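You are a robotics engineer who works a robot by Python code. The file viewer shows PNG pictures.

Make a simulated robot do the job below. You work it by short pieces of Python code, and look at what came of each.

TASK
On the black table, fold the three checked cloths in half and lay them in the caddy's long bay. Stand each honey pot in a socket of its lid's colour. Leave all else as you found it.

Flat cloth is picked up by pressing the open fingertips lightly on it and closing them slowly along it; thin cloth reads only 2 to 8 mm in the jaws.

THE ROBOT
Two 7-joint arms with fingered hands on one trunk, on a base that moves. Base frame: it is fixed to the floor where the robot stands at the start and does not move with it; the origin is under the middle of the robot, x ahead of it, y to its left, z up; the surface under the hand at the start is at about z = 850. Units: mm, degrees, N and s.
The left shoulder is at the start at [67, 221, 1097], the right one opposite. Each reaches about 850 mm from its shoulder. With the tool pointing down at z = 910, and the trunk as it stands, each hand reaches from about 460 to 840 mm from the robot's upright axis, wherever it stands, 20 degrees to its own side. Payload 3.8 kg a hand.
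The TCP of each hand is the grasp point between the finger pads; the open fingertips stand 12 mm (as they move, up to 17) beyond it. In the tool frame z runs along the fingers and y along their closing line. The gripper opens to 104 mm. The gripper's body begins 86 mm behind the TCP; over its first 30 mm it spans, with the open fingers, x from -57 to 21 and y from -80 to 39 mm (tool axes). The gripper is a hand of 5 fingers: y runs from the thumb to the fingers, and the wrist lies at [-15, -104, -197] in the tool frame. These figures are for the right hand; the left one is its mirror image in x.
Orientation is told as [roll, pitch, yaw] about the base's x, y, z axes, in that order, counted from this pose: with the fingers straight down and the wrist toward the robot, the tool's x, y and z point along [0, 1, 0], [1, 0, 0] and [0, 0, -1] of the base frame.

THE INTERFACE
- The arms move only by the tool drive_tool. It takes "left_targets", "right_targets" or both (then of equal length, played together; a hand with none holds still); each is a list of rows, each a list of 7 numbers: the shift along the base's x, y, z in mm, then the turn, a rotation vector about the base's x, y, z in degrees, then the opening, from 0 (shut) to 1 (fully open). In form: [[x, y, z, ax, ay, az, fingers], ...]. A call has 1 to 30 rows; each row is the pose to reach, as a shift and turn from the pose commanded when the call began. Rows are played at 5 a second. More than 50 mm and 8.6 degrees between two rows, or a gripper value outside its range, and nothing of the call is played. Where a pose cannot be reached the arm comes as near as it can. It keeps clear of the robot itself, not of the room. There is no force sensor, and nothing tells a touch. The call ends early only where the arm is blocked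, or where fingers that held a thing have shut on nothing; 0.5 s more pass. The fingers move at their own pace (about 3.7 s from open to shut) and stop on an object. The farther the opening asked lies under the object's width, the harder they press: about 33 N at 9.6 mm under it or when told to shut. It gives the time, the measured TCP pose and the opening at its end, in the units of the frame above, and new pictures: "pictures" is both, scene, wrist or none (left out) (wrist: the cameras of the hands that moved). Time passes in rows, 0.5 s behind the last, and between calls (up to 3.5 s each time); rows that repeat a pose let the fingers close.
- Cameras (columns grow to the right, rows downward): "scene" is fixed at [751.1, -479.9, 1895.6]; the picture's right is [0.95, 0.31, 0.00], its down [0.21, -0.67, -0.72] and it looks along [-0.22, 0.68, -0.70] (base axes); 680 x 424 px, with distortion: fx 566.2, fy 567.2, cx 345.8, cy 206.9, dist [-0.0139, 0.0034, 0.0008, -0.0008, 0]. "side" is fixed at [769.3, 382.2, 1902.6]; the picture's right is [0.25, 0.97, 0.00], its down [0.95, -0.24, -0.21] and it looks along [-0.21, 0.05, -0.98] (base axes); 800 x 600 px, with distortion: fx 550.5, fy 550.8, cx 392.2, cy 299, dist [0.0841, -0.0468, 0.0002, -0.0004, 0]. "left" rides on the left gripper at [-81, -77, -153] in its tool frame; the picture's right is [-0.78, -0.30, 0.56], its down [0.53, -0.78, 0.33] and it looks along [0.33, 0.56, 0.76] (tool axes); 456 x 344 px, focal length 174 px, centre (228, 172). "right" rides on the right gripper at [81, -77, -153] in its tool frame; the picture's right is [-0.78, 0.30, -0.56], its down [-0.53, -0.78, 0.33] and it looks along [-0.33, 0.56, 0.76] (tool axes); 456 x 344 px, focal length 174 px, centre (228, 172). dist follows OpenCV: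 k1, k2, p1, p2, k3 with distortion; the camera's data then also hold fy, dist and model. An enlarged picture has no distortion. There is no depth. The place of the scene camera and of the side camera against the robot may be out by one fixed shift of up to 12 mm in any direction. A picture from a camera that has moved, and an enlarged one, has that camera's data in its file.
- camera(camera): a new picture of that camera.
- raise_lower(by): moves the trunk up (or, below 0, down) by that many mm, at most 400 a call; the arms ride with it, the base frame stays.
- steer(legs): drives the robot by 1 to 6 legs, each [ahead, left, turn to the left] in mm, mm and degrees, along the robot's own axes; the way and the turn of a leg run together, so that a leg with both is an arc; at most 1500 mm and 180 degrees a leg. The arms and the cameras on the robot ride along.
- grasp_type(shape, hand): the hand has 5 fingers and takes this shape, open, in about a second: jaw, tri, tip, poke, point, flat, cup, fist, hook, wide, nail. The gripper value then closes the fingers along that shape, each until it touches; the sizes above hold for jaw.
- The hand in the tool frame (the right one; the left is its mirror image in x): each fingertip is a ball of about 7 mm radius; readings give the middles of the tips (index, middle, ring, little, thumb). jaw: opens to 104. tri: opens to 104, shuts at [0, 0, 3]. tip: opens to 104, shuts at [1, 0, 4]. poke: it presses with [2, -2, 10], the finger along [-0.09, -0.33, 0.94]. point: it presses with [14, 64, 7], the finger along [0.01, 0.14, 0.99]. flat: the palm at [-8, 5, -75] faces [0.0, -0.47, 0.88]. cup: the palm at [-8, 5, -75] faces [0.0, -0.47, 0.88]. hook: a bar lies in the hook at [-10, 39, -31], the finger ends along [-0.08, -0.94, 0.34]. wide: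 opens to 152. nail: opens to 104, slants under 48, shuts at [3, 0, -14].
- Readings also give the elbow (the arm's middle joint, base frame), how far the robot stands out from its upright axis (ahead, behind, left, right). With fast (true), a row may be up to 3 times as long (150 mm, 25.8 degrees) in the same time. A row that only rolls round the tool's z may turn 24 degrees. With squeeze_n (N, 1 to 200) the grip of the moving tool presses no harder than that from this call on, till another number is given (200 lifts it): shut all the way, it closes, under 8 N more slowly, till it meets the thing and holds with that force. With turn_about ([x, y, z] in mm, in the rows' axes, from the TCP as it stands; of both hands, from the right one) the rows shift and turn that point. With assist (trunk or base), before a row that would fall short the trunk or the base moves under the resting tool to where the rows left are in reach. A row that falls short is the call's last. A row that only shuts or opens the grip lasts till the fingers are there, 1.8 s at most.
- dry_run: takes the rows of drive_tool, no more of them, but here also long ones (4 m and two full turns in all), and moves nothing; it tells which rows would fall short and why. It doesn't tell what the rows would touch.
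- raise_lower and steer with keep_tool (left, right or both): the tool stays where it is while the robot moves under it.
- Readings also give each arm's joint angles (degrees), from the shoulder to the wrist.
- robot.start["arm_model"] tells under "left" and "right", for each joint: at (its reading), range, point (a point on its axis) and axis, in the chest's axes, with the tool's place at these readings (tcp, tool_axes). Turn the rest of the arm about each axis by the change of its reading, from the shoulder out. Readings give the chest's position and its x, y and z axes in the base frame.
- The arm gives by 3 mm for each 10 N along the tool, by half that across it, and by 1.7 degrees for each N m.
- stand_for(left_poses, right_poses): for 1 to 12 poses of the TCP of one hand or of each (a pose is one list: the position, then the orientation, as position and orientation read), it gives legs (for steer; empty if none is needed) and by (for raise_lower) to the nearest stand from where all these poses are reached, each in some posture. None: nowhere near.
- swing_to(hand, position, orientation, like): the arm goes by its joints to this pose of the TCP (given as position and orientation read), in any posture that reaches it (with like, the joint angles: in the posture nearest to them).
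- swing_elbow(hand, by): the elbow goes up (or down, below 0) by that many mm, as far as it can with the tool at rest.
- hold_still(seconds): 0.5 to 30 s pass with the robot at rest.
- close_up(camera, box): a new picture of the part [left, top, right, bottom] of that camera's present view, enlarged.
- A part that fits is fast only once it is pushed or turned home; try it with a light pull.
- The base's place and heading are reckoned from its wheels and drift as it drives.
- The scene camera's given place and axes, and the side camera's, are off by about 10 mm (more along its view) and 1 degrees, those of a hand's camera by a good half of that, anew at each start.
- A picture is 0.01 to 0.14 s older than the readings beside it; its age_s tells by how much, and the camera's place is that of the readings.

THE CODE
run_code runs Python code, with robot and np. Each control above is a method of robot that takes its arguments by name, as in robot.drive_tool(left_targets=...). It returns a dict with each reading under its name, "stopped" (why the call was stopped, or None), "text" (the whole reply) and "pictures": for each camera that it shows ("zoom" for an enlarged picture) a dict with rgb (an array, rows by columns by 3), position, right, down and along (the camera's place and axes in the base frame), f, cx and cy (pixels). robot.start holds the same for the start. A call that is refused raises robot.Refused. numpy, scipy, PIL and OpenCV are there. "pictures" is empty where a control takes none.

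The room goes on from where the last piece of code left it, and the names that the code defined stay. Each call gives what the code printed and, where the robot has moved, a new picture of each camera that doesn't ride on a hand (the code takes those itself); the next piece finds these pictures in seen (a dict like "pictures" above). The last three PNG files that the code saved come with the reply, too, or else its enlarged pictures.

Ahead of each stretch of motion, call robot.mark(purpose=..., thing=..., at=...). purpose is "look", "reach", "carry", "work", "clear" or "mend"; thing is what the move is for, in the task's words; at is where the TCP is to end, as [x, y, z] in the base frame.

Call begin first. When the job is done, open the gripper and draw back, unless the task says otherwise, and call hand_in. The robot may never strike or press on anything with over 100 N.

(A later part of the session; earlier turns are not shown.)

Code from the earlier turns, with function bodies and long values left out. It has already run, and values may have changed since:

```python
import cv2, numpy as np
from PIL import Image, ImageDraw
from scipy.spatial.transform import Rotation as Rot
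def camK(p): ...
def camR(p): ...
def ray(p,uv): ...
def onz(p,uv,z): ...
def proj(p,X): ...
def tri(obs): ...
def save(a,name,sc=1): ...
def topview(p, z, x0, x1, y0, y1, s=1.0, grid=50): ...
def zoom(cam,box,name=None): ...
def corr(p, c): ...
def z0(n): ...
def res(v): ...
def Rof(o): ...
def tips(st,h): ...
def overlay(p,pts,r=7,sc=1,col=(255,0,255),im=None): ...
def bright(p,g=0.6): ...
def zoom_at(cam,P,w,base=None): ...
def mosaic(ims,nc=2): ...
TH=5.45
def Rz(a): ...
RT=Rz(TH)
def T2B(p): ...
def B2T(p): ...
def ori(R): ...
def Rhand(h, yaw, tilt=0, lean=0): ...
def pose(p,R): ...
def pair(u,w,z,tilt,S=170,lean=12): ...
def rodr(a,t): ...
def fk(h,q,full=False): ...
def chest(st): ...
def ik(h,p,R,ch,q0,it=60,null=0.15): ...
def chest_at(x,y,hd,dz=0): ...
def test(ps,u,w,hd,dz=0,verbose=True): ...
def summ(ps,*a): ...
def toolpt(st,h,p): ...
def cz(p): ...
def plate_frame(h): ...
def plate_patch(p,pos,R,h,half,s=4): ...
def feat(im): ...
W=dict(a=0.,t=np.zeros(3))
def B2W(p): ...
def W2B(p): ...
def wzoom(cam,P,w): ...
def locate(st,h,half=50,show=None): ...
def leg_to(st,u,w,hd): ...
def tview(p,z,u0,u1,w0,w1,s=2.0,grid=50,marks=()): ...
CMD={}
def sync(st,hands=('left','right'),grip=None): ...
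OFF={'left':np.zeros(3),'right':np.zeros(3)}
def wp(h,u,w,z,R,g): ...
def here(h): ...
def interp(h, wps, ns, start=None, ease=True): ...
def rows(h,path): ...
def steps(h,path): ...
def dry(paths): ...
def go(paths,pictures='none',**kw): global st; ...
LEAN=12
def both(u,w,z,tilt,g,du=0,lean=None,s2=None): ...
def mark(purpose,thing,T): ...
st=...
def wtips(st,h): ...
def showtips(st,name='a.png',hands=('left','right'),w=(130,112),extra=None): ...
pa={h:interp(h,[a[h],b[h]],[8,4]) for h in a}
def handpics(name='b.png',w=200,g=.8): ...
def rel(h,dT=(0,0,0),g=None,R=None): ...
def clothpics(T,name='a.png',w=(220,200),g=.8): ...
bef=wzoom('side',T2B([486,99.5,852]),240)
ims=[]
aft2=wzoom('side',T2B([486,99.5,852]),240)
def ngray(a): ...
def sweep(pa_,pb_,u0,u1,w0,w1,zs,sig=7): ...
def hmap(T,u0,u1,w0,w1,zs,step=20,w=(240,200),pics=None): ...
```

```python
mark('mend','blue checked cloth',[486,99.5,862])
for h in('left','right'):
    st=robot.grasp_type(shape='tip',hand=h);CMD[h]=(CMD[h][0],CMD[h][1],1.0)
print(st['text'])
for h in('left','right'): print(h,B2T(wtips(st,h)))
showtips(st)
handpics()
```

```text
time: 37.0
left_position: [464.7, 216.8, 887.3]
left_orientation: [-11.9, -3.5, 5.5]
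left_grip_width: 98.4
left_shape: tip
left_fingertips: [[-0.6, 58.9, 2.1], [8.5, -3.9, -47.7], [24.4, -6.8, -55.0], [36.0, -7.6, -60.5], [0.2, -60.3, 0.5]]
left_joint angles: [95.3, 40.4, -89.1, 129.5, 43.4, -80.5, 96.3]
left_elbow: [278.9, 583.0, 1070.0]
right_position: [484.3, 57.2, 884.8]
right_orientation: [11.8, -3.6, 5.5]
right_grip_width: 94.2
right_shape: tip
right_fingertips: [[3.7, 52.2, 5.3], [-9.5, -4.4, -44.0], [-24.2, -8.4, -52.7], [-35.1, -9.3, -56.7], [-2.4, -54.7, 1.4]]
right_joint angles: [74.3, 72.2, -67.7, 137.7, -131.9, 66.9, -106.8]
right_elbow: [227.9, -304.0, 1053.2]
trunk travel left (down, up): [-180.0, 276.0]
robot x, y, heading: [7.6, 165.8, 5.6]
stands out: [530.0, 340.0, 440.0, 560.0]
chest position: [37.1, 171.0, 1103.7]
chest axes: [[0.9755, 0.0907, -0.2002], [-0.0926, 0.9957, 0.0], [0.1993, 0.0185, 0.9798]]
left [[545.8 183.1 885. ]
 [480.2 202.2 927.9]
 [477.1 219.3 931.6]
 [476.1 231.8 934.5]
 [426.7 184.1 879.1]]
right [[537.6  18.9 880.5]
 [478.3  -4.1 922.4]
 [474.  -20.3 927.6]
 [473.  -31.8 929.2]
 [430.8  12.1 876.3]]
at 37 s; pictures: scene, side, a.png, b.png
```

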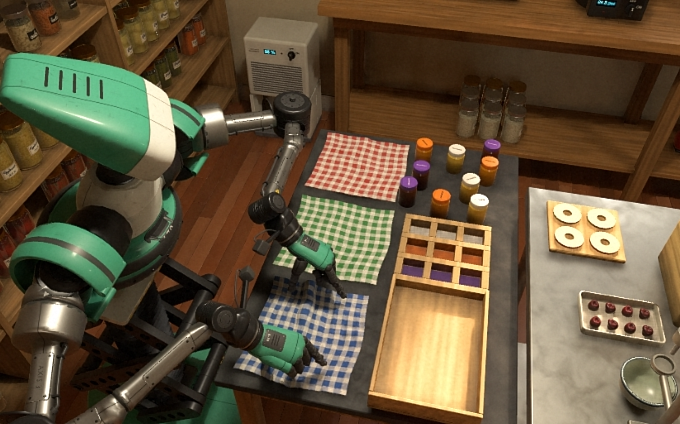

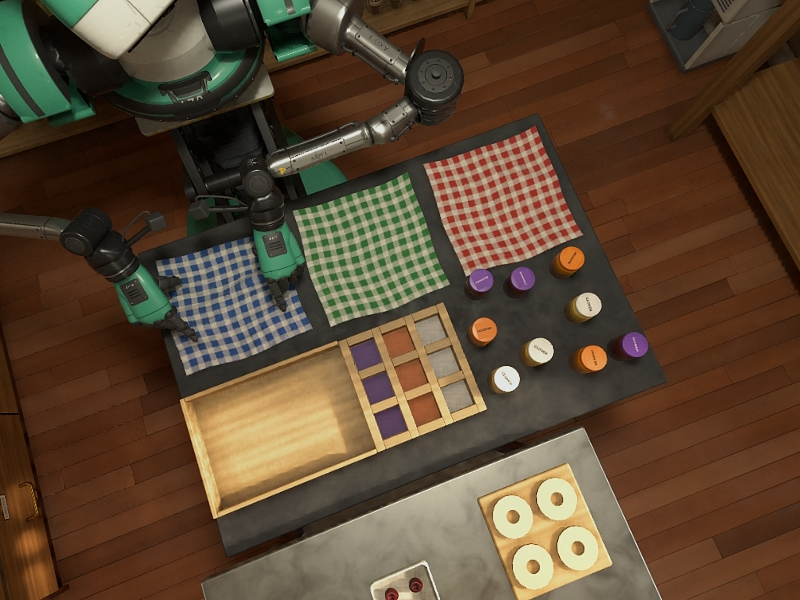

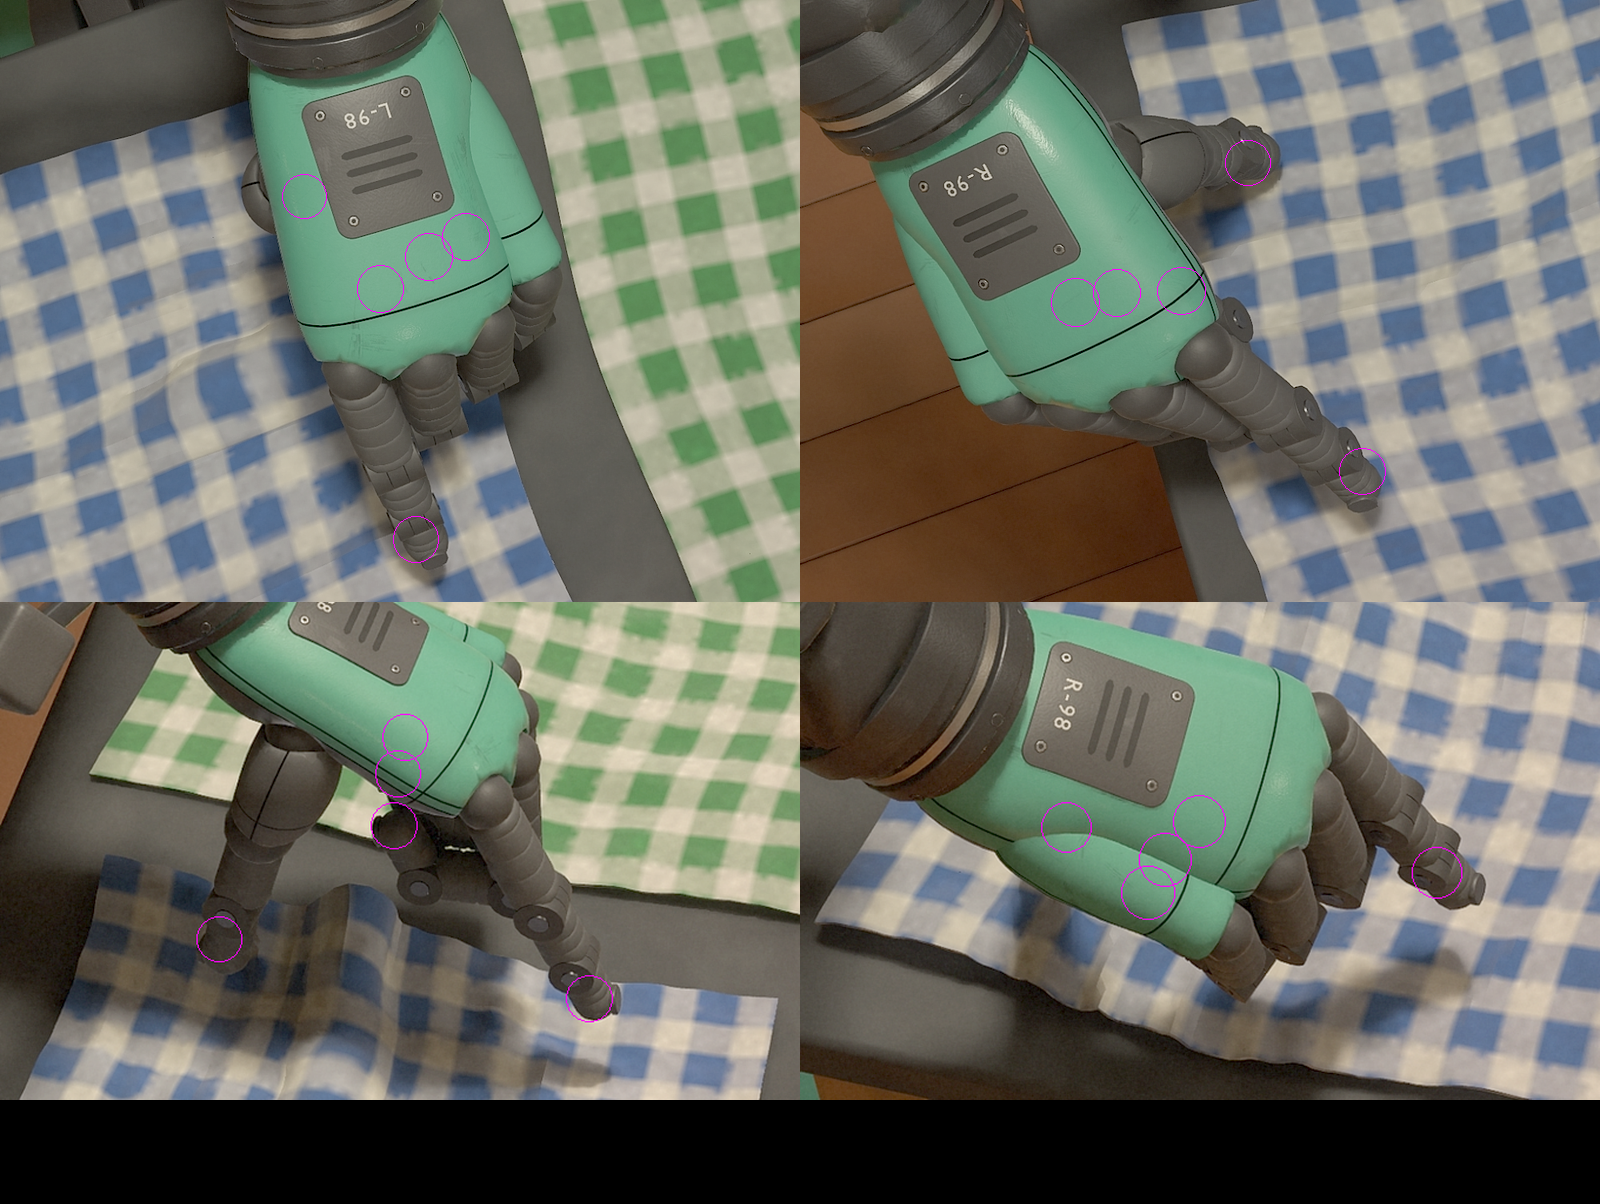

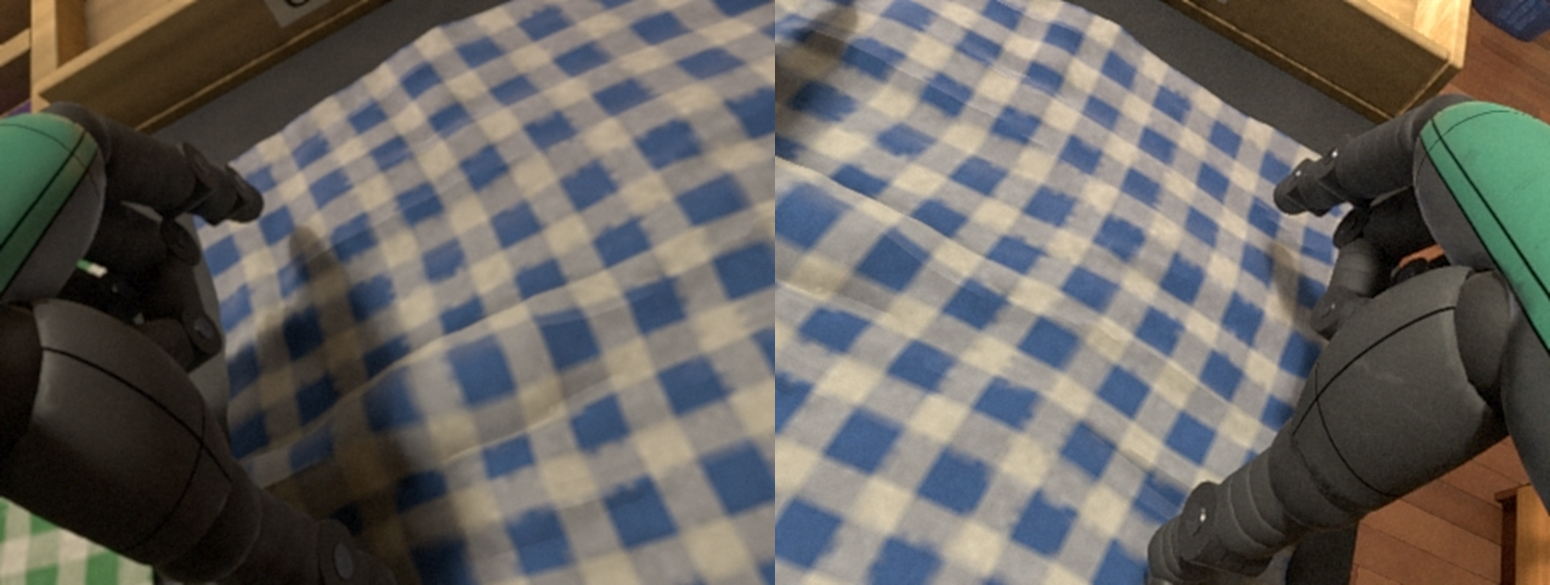

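```python
def tgt(h,u,w,z,tilt,g,lean=None,yaw=TH): return wp(h,u,w,z,Rhand(h,yaw,tilt,LEAN if lean is None else lean),g)
def report():
    for h in('left','right'):
        Re=Rot.from_matrix(RT.T@Rz(W['a'])@Rof(st[h+'_orientation'])@CMD[h][1].T@Rz(-W['a'])@RT).as_rotvec(degrees=True)
        t=B2T(wtips(st,h));print(h,'index',st[h+'_fingertips'][0],t[0],'thumb',st[h+'_fingertips'][4],t[4],'rot err',Re)
go({'left':interp('left',[tgt('left',486,184.5,866,0.5,1),tgt('left',486,184.5,857,0.5,1)],[3,3]),
    'right':interp('right',[tgt('right',483.5,14.5,864,0.7,1),tgt('right',483.5,14.5,855,0.7,1)],[3,3])})
report()
handpics(w=260)
bef=wzoom('side',T2B([486,99.5,852]),240)
```

```text
left T [485.4 184.  858.2] err [-0.6 -0.5  1.2] ang 0.2 grip 98.2 q [ 93.2  40.1 -91.1 127.2  43.5 -77.9  96. ] elbow [ 277.9  582.1 1063. ]
right T [483.6  14.3 856.7] err [ 0.2 -0.2  1.7] ang 0.2 grip 95.6 q [  71.9   71.1  -69.6  135.2 -132.5   65.2 -107.2] elbow [ 229.9 -301.1 1047.9]
time 38.9 stopped None chest [35.8, 171.3, 1105.9]
left index [-0.6, 58.9, 2.1] [544.3 183.2 856.6] thumb [0.2, -60.3, 0.5] [425.1 184.  857.4] rot err [-0.   0.2  0.1]
right index [0.0, 56.0, 2.9] [539.7  14.9 854.5] thumb [-0.4, -59.6, 1.3] [424.1  14.3 854.6] rot err [ 0.2 -0.  -0. ]
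at 40 s; pictures: scene, side, b.png
```

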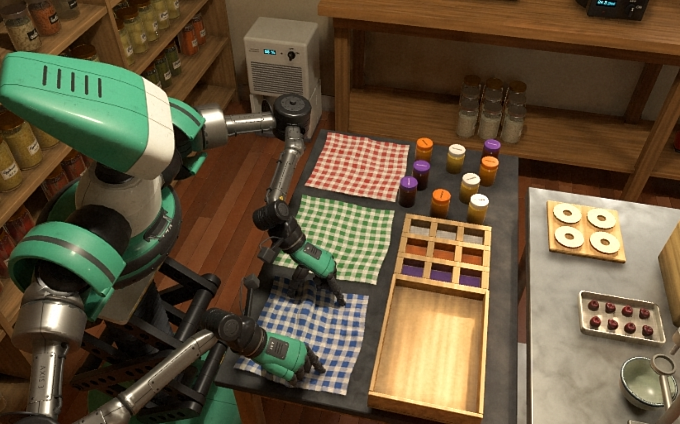

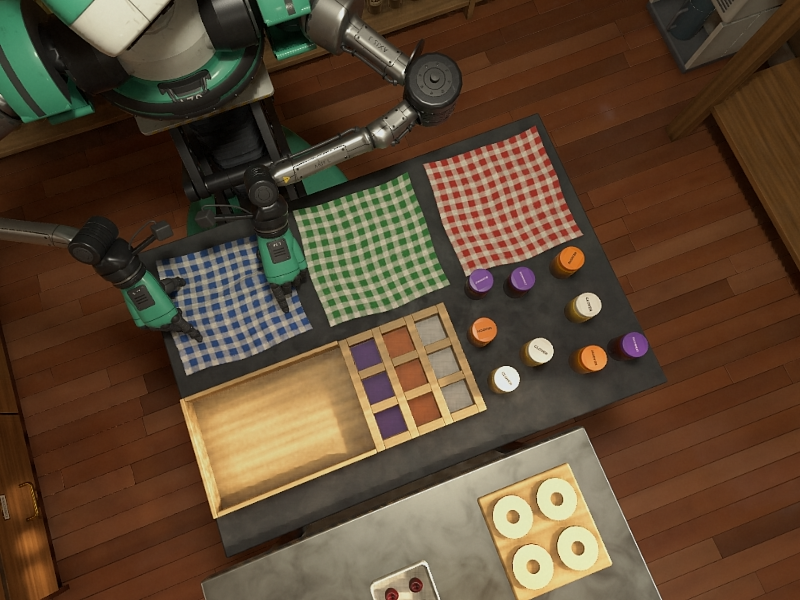

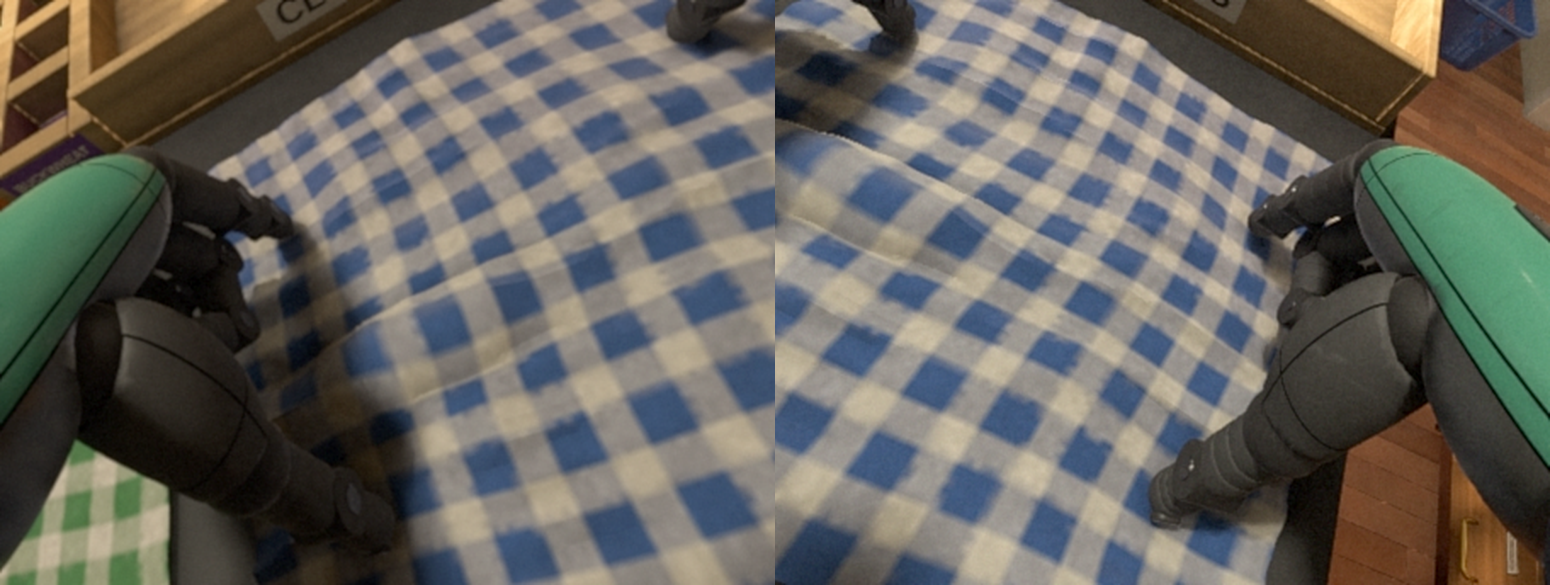

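```python
mark('work','blue checked cloth',[486,99.5,858])
go({'left':interp('left',[tgt('left',486,184.5,857.5,0.7,.5)],[12],ease=False),
    'right':interp('right',[tgt('right',483.5,14.5,855.5,1.0,.5)],[12],ease=False)})
report()
aft=wzoom('side',T2B([486,99.5,852]),240)
mosaic([tview(p,852,330,640,-50,250,2.4,25) for p in(bef,aft)]).save('c.png')
clothpics([486,99.5,870])
handpics(w=260)
```

```text
left T [487.6 184.3 861.1] err [ 1.6 -0.   3.6] ang 0.4 grip 79.8 q [ 93.5  40.2 -90.7 127.   44.1 -78.   95.6] elbow [ 277.9  582.1 1065.1]
right T [484.4  14.3 858.8] err [ 1.  -0.2  3.3] ang 0.4 grip 78.0 q [  72.2   71.   -69.3  135.2 -132.    65.6 -107.4] elbow [ 230.9 -300.9 1048.1]
time 54.1 stopped stopped in row 7 (left hand): the held thing left the tool; the commanded pose is now the measured one chest [36.1, 171.1, 1105.5]
time: 54.1
left_position: [465.4, 217.1, 865.1]
left_orientation: [-11.9, -0.3, 5.5]
left_grip_width: 79.8
left_shape: tip
left_fingertips: [[-0.1, 44.0, 3.7], [8.5, -3.9, -47.7], [24.6, -6.6, -55.9], [35.8, -8.9, -62.0], [1.4, -54.6, 1.0]]
left_joint angles: [93.5, 40.2, -90.7, 127.0, 44.1, -78.0, 95.6]
left_elbow: [277.9, 582.1, 1065.1]
right_position: [483.5, 57.2, 862.0]
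right_orientation: [12.2, -0.7, 5.4]
right_grip_width: 78.0
right_shape: tip
right_fingertips: [[0.8, 44.4, 4.0], [-9.7, -3.4, -47.5], [-25.7, -7.0, -55.2], [-36.5, -8.2, -62.6], [-1.8, -52.7, 2.2]]
right_joint angles: [72.2, 71.0, -69.3, 135.2, -132.0, 65.6, -107.4]
right_elbow: [230.9, -300.9, 1048.1]
left joints allow a turn about the tool's z of: [240.0, -90.0]
right joints allow a turn about the tool's z of: [310.0, -40.0]
trunk travel left (down, up): [-181.0, 275.0]
robot x, y, heading: [7.5, 165.8, 5.6]
stands out: [520.0, 340.0, 440.0, 560.0]
chest position: [36.1, 171.1, 1105.5]
chest axes: [[0.976, 0.0906, -0.1978], [-0.0924, 0.9957, 0.0001], [0.197, 0.0182, 0.9802]]
stopped in row 7 (left hand): the held thing left the tool; the commanded pose is now the measured one
left index [-0.1, 44.0, 3.7] [531.6 183.5 857.7] thumb [1.4, -54.6, 1.0] [433.  185.4 859.5] rot err [0.1 0.4 0.1]
right index [0.8, 44.4, 4.0] [528.9  15.8 855.6] thumb [-1.8, -52.7, 2.2] [431.8  13.  855.6] rot err [ 0.2  0.3 -0. ]
at 54 s; pictures: scene, side, c.png, a.png, b.png
```

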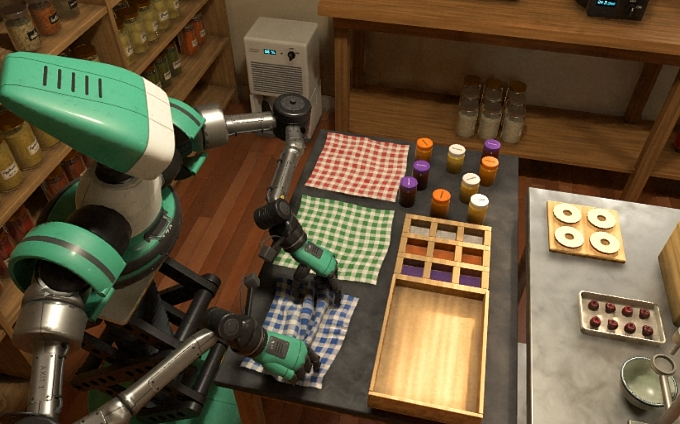

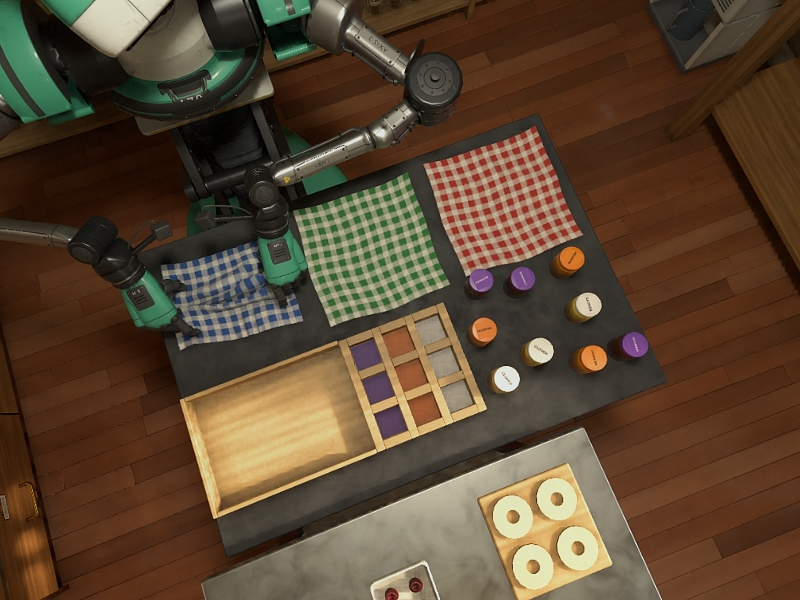

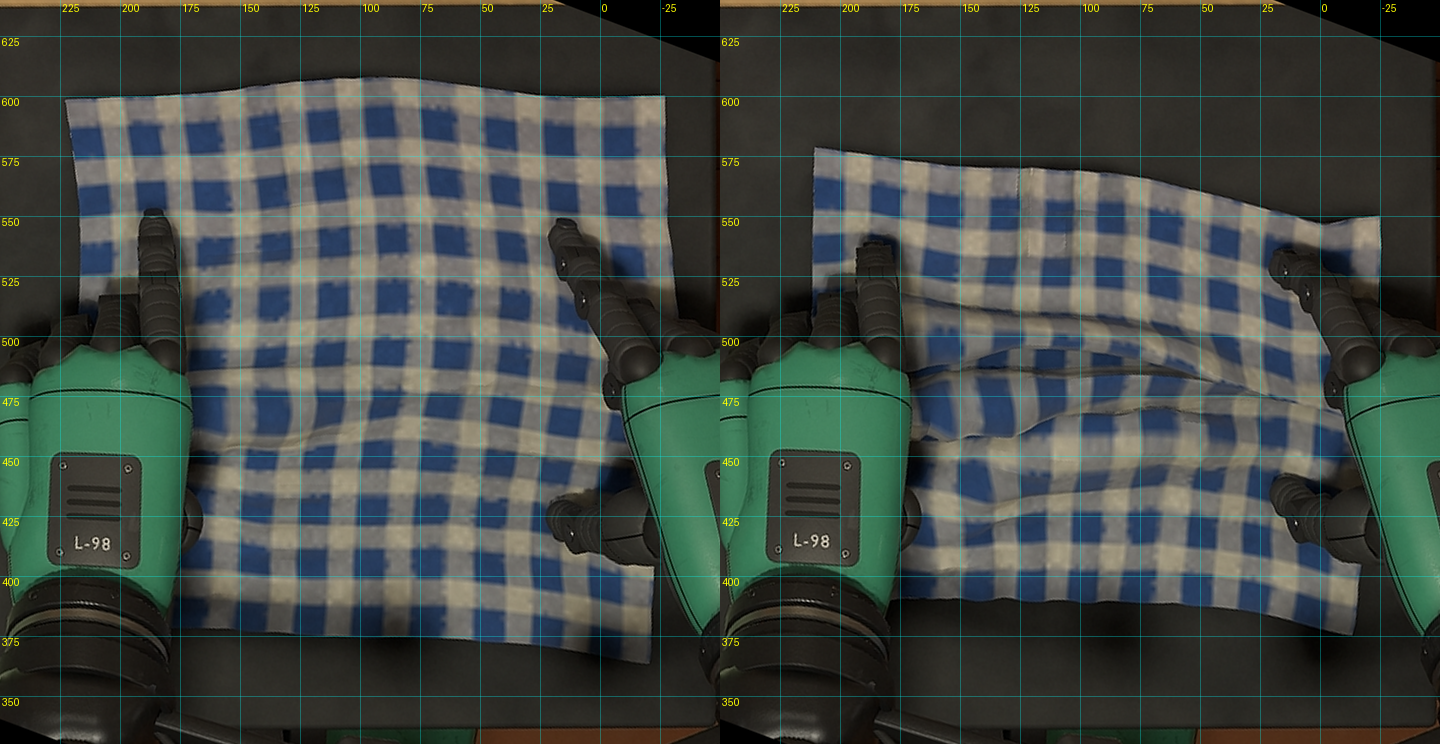

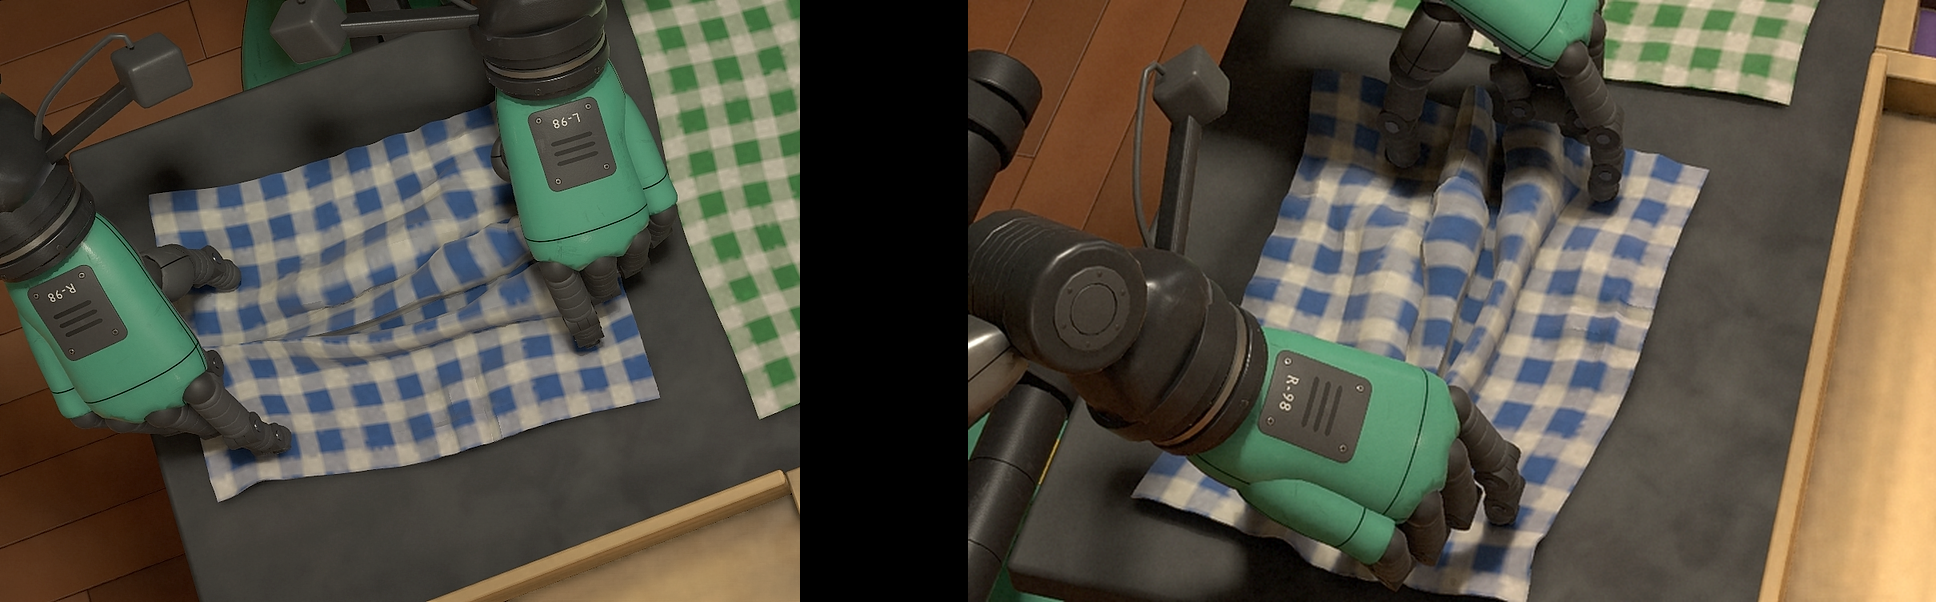

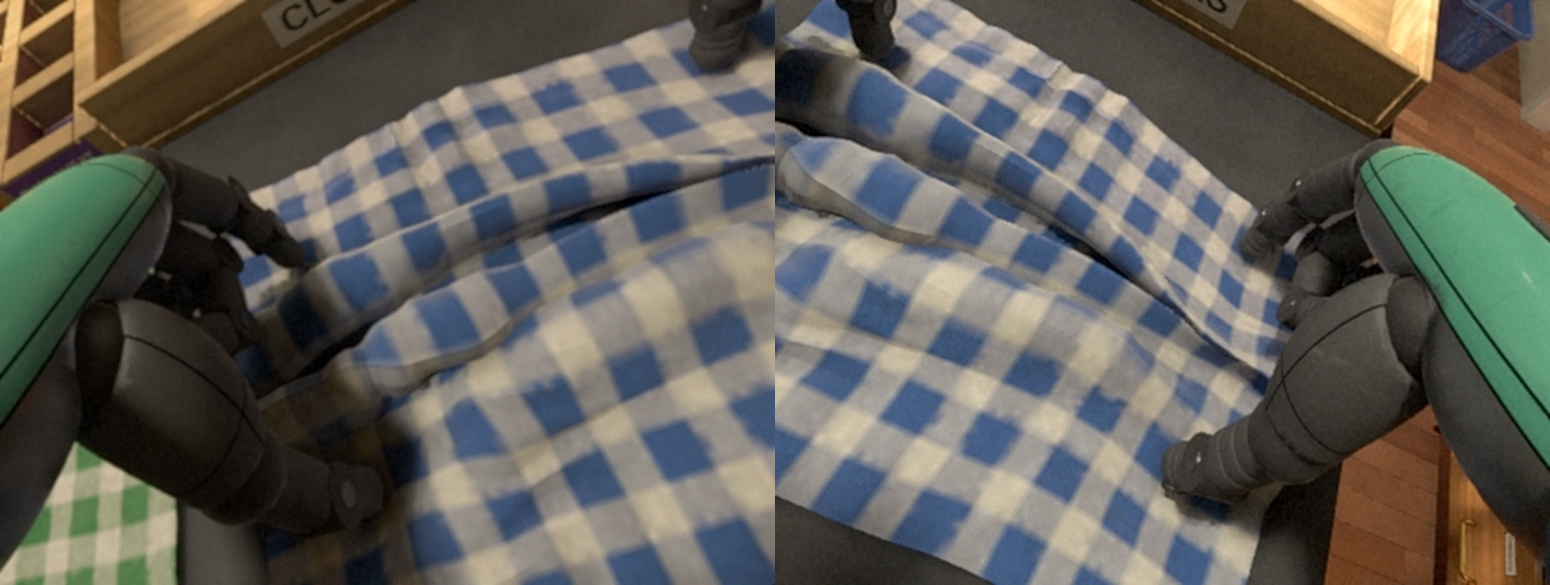

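```python
def cmdcheck():
    r=robot.dry_run(left_targets=[[0,0,0,0,0,0,CMD['left'][2]]],right_targets=[[0,0,0,0,0,0,CMD['right'][2]]])
    for h in('left','right'):
        a=np.array(r[h+' fingertips at the last pose, as now bent (base frame)'])
        mine=CMD[h][0]+np.array(st[h+'_fingertips'])@CMD[h][1].T
        print(h,'cmd - measured',(a-tips(st,h)).mean(0),'cmd - mine',(a-mine).mean(0))
cmdcheck()
H,C=hmap([486,99.5,852],370,590,-40,240,np.arange(848,884,.5))
a=wzoom('side',T2B([480,99.5,860]),170);save(bright(a,.8)['rgb'],'a.png',1.5)
```

```text
left cmd - measured [ 0.7  0.4 -0.3] cmd - mine [2.5 0.3 3.4]
right cmd - measured [ 1.2  1.2 -0.4] cmd - mine [2.3 1.  2.9]
  u\w  230  210  190  170  150  130  110   90   70   50   30   10  -10  -30
  585    .    0    2    1   -1    0    4    8   32    .    .    .    .   26
  575    0    0    2    2    4    4    4    4    4    4    6    .    .    .
  565    0    0    1    2    4    4    4    4    2    4    2    5    .    .
  555    .    3    1    2    4    5    6    4    1    1    2    4    4    .
  545    .    3   -2    1    4    4    5    4    0    0    0    4    4    .
  535    .    .    .    0    4    2    2    0   -0    0    .    .    3    .
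  525    .    .    .   -0    2    1    0   -1   -2    .    .    .    2    .
  515    .    .    .    .    0   -1   -1   -2   -2    .    .    .    .    .
  505    .    .    .    .    .    .    .    .    .    .    .    .    .    .
  495    .    .    .    .    .    .    .    .    .    .    .    .    .    .
  485    .    .    .    .    .    .    .    .    .    .    .    .    .    .
  475    .    .    .    .    .   20    .    9    .    .    .    .    .    .
  465    .    .    .    .    .    .   11   11    .    .    .    .    .    .
  455    .    .    .    .    .   12   12   12    .    .    .    .    .    .
  445    .    .    .    3    5   10    9    7    .    .    .    .    .    .
  435    .    .    .    .    6    8    4    4    .    .    .    .    .    .
  425    .    .    .    .    6    4    2    2    .    .    .    .    .    .
  415    .    .    .    .    6    4    2    3    .    .    .    .    .    .
  405    .    .    .    4    5    4    3    4    .    .    .    .    .    .
  395    .    .    .    2    4    4    4    4    .    .    .    .    6    .
  385    .    .    .    2    5    4    2    .    .    .    .    .    6    .
  375    .    .    .    2    2    4   27    .    .    .    .    .    6    .
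at 54 s; pictures: scene, side, a.png
```

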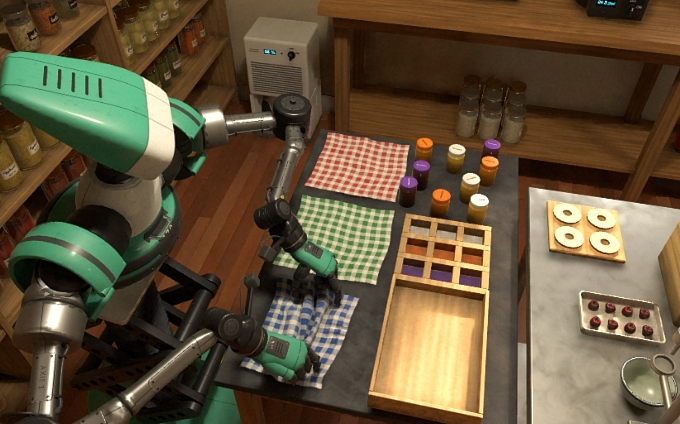

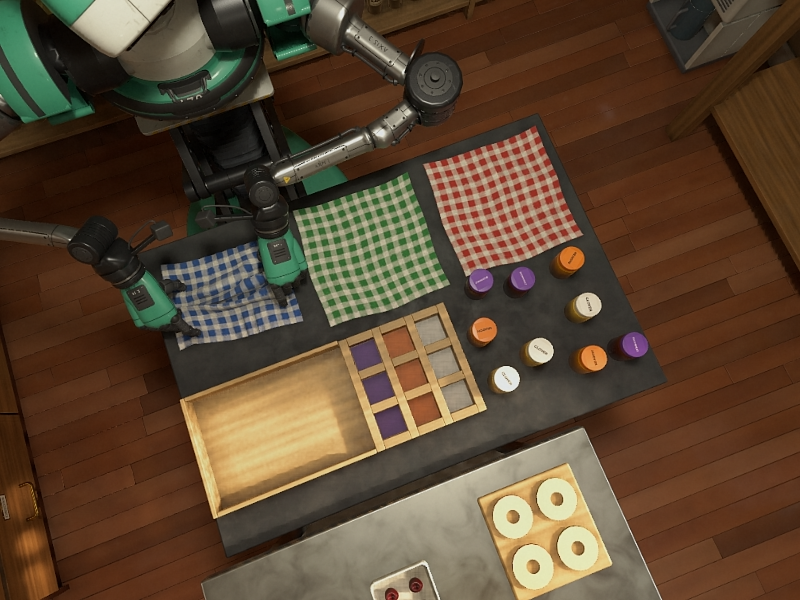

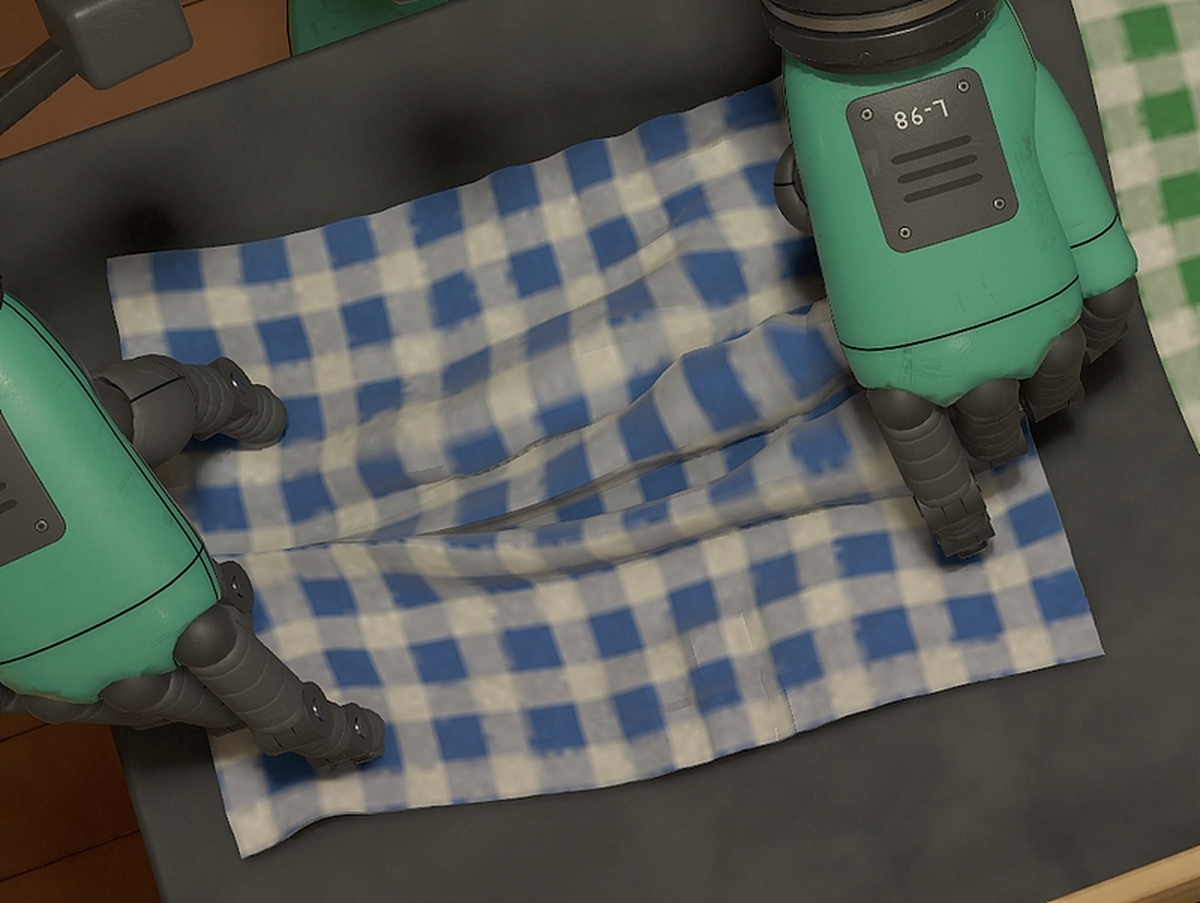

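```python
sync(st)
CMD['left']=(CMD['left'][0]+[.7,.4,-.3],CMD['left'][1],.77);CMD['right']=(CMD['right'][0]+[1,1,-.4],CMD['right'][1],.76)
def by_tip(h,tip,T,tilt,g,lean=None,yaw=TH):
    R=Rhand(h,yaw,tilt,LEAN if lean is None else lean);c=np.array(T,float)-B2T(R@np.array(tip))
    return wp(h,*c,R,g)
mark('mend','blue checked cloth',[555,99.5,870])
pa={}
for h,u0,w0,z0_,du,dw,g in(('left',531.6,183.5,855.7,55,2,.79),('right',529,15.8,853.7,72,-1,.78)):
    t=st[h+'_fingertips'][0]
    pa[h]=interp(h,[by_tip(h,t,[u0+2,w0,z0_],-13,g),by_tip(h,t,[u0+du,w0+dw,z0_],-13,g)],[3,10]);print(steps(h,pa[h]))
go(pa);report()
clothpics([500,99.5,860],w=(250,220))
aft=wzoom('side',T2B([486,99.5,852]),260);tview(aft,852,330,660,-50,250,2.4,25).save('c.png')
```

```text
(np.float64(7.6), np.float64(6.4))
(np.float64(10.1), np.float64(6.6))
left T [542.9 185.7 870.4] err [-1.6 -0.8  1.3] ang 0.3 grip 82.4 q [ 94.9  35.  -85.4 106.5  64.8 -75.1  78.7] elbow [ 294.7  560.9 1072.1]
right T [557.4  12.7 868.5] err [-1.1 -0.6  1.2] ang 0.4 grip 80.6 q [  79.5   55.   -67.2  109.  -113.4   75.1 -123.5] elbow [ 296.  -250.9 1038.1]
time 57.3 stopped None chest [35.4, 171.0, 1105.8]
left index [0.0, 47.7, 4.0] [588.5 184.7 856. ] thumb [0.4, -49.3, 3.1] [494.1 185.5 878.3] rot err [-0.2 -0.2 -0.1]
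right index [0.0, 48.9, 3.9] [604.3  13.5 854.1] thumb [0.8, -49.2, 3.0] [508.8  14.2 876.5] rot err [-0.2 -0.4 -0. ]
at 57 s; pictures: scene, side, a.png, c.png
```

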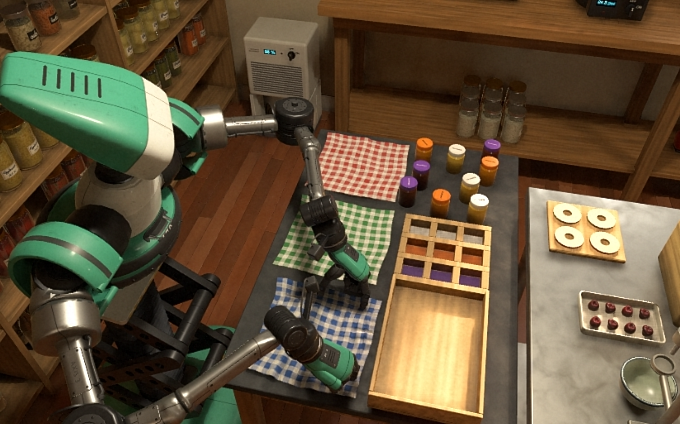

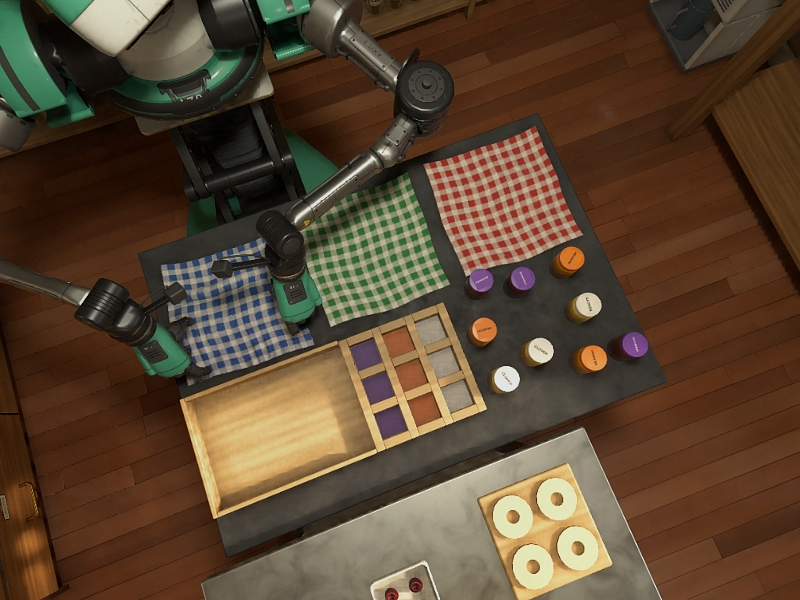

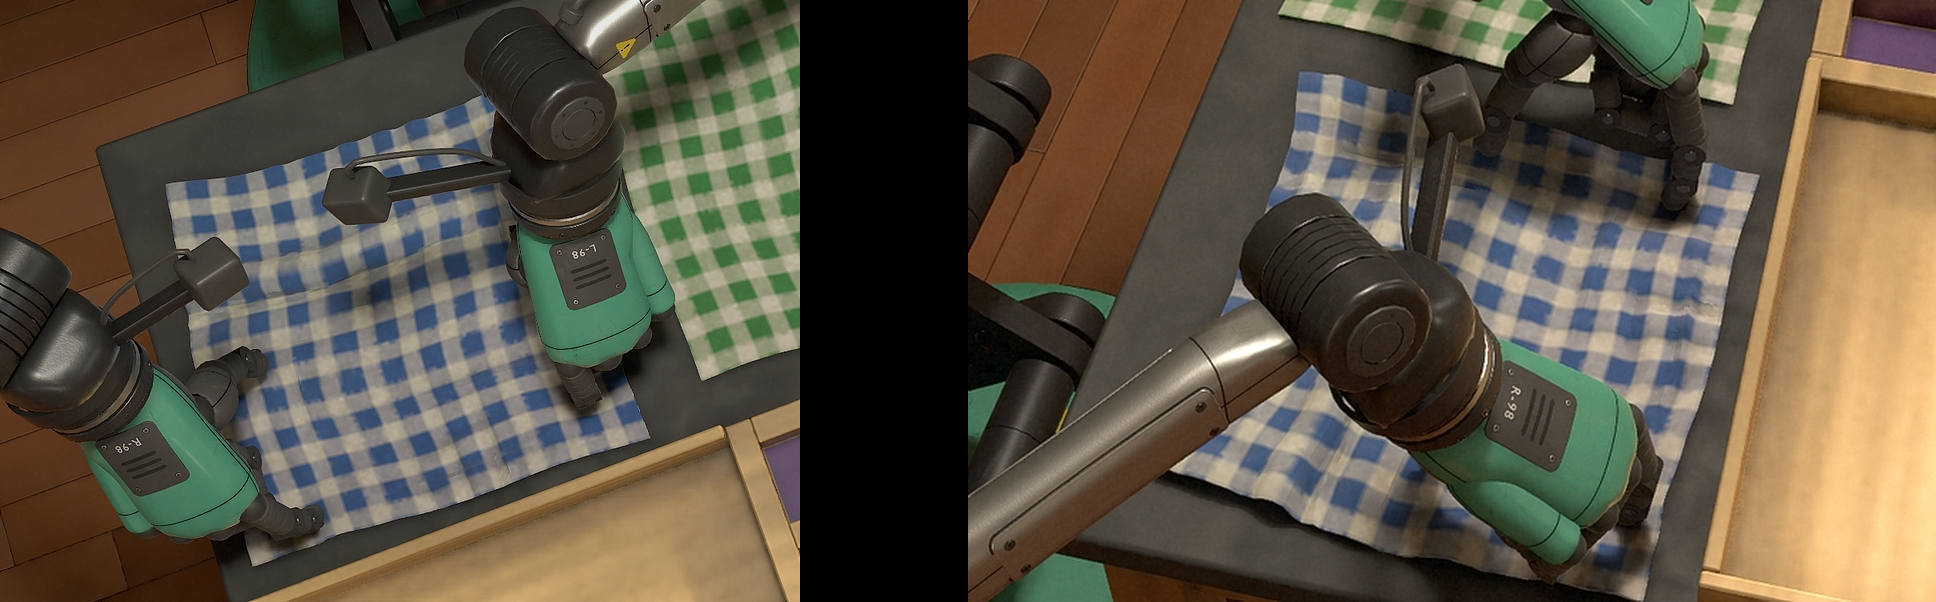

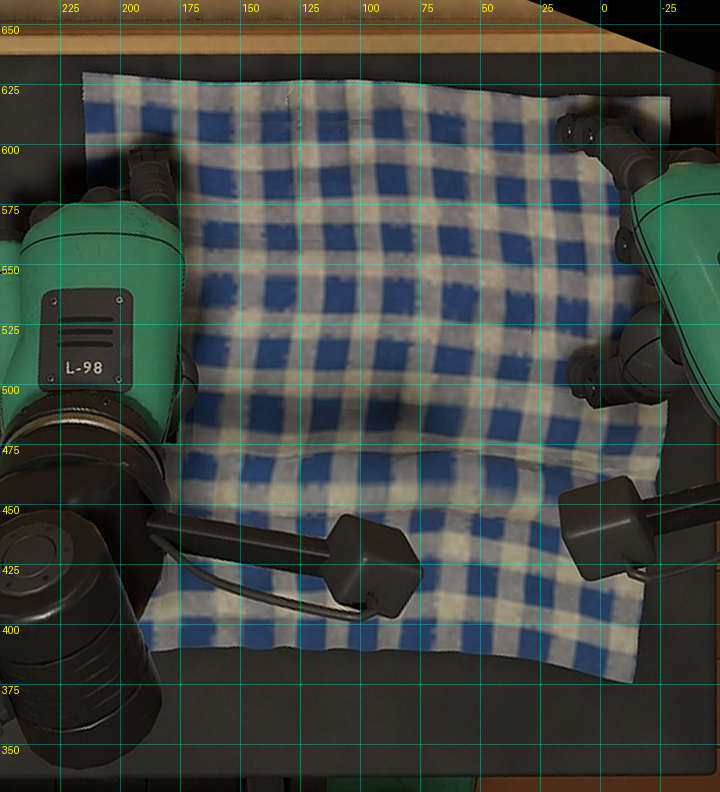

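```python
ZC={'left':860.0,'right':858.2}     # TCP height at which the tips just touch
mark('reach','blue checked cloth',[504,95,859])
pa={}
for h,u,w in(('left',507,185),('right',501.5,6)):
    c=here(h)
    pa[h]=interp(h,[tgt(h,c[0]-3,c[1],c[2]+11,-11,.8),tgt(h,u,w,ZC[h]+9,0.3,.8),tgt(h,u,w,ZC[h]-1.5,0.3,.8)],[2,4,3]);print(steps(h,pa[h]))
go(pa);report()
bef=wzoom('side',T2B([500,99.5,852]),260)
tview(bef,852,330,660,-50,250,2.4,25).save('c.png')
```

```text
(np.float64(12.1), np.float64(3.8))
(np.float64(18.8), np.float64(3.8))
left T [506.4 184.6 859.9] err [-0.5 -0.4  1.4] ang 0.4 grip 84.8 q [ 93.6  39.9 -90.6 123.4  45.  -75.2  93.3] elbow [ 279.1  581.  1065. ]
right T [501.1   5.1 857.4] err [-0.4 -0.9  0.7] ang 0.3 grip 82.8 q [  71.6   70.   -67.9  131.4 -130.1   64.9 -110.8] elbow [ 233.9 -299.  1046.1]
time 59.5 stopped None chest [36.0, 171.2, 1105.7]
left index [0.1, 49.1, 3.6] [555.5 183.9 856.5] thumb [0.5, -50.0, 3.2] [456.4 184.5 856.5] rot err [-0.4  0.1 -0.1]
right index [-0.1, 48.7, 3.9] [549.8   5.7 853.7] thumb [0.0, -50.6, 3.2] [450.5   5.9 854.1] rot err [-0.2  0.1 -0.2]
at 59 s; pictures: scene, side, c.png
```

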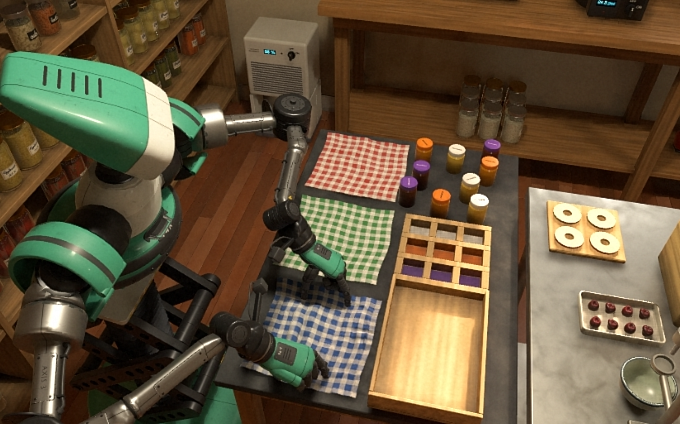

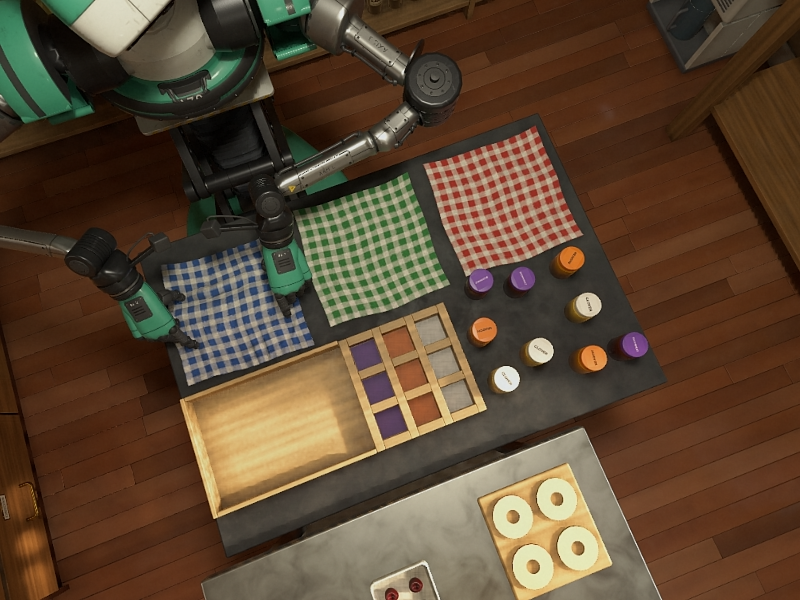

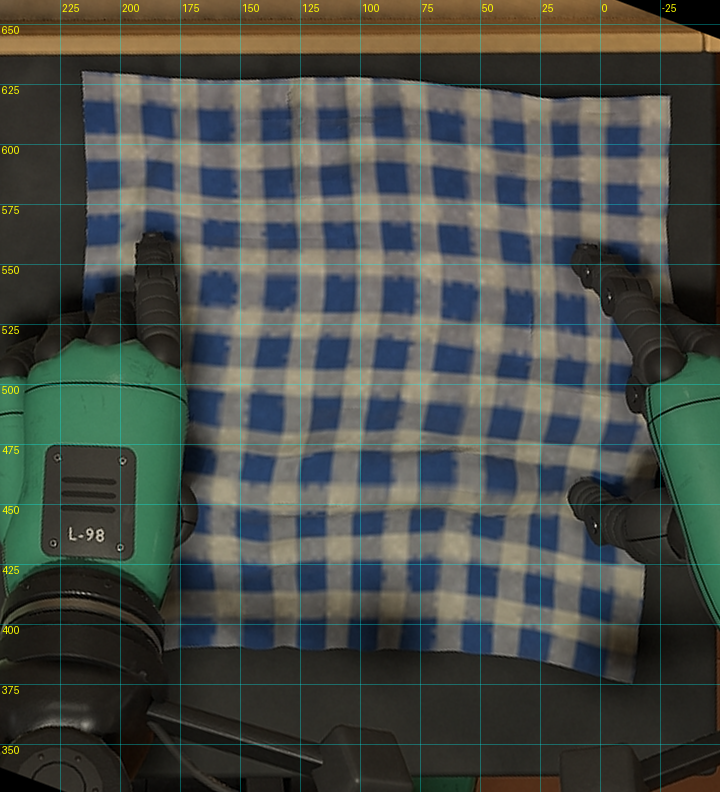

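```python
mark('work','blue checked cloth',[504,95,859])
go({'left':[rel('left',g=.4)],'right':[rel('right',(0,0,-.5),g=.4)]});report()
aft=wzoom('side',T2B([500,99.5,852]),260)
mosaic([tview(p,852,330,660,-50,250,2.4,25) for p in(bef,aft)]).save('c.png')
clothpics([504,95,870])
handpics(w=260)
```

```text
left T [506.1 184.7 859.7] err [-0.8 -0.4  1.2] ang 0.4 grip 14.2 q [ 93.6  39.9 -90.6 123.5  44.8 -75.2  93.4] elbow [ 279.1  581.  1065. ]
right T [500.5   5.9 857.3] err [-1.  -0.2  1.1] ang 0.2 grip 23.8 q [  71.6   70.   -67.9  131.4 -130.1   64.9 -110.7] elbow [ 234.2 -298.  1045. ]
time 60.8 stopped None chest [35.7, 171.3, 1105.6]
left index [-1.8, 8.2, 2.0] [514.3 182.5 858.2] thumb [-1.4, -9.1, 1.3] [497.  183.  858.7] rot err [-0.4  0.  -0.1]
right index [1.9, 5.7, -0.9] [506.2   7.6 858.6] thumb [1.0, -8.7, -1.6] [491.8   6.5 859. ] rot err [-0.1  0.1 -0.1]
at 61 s; pictures: scene, side, c.png, a.png, b.png
```

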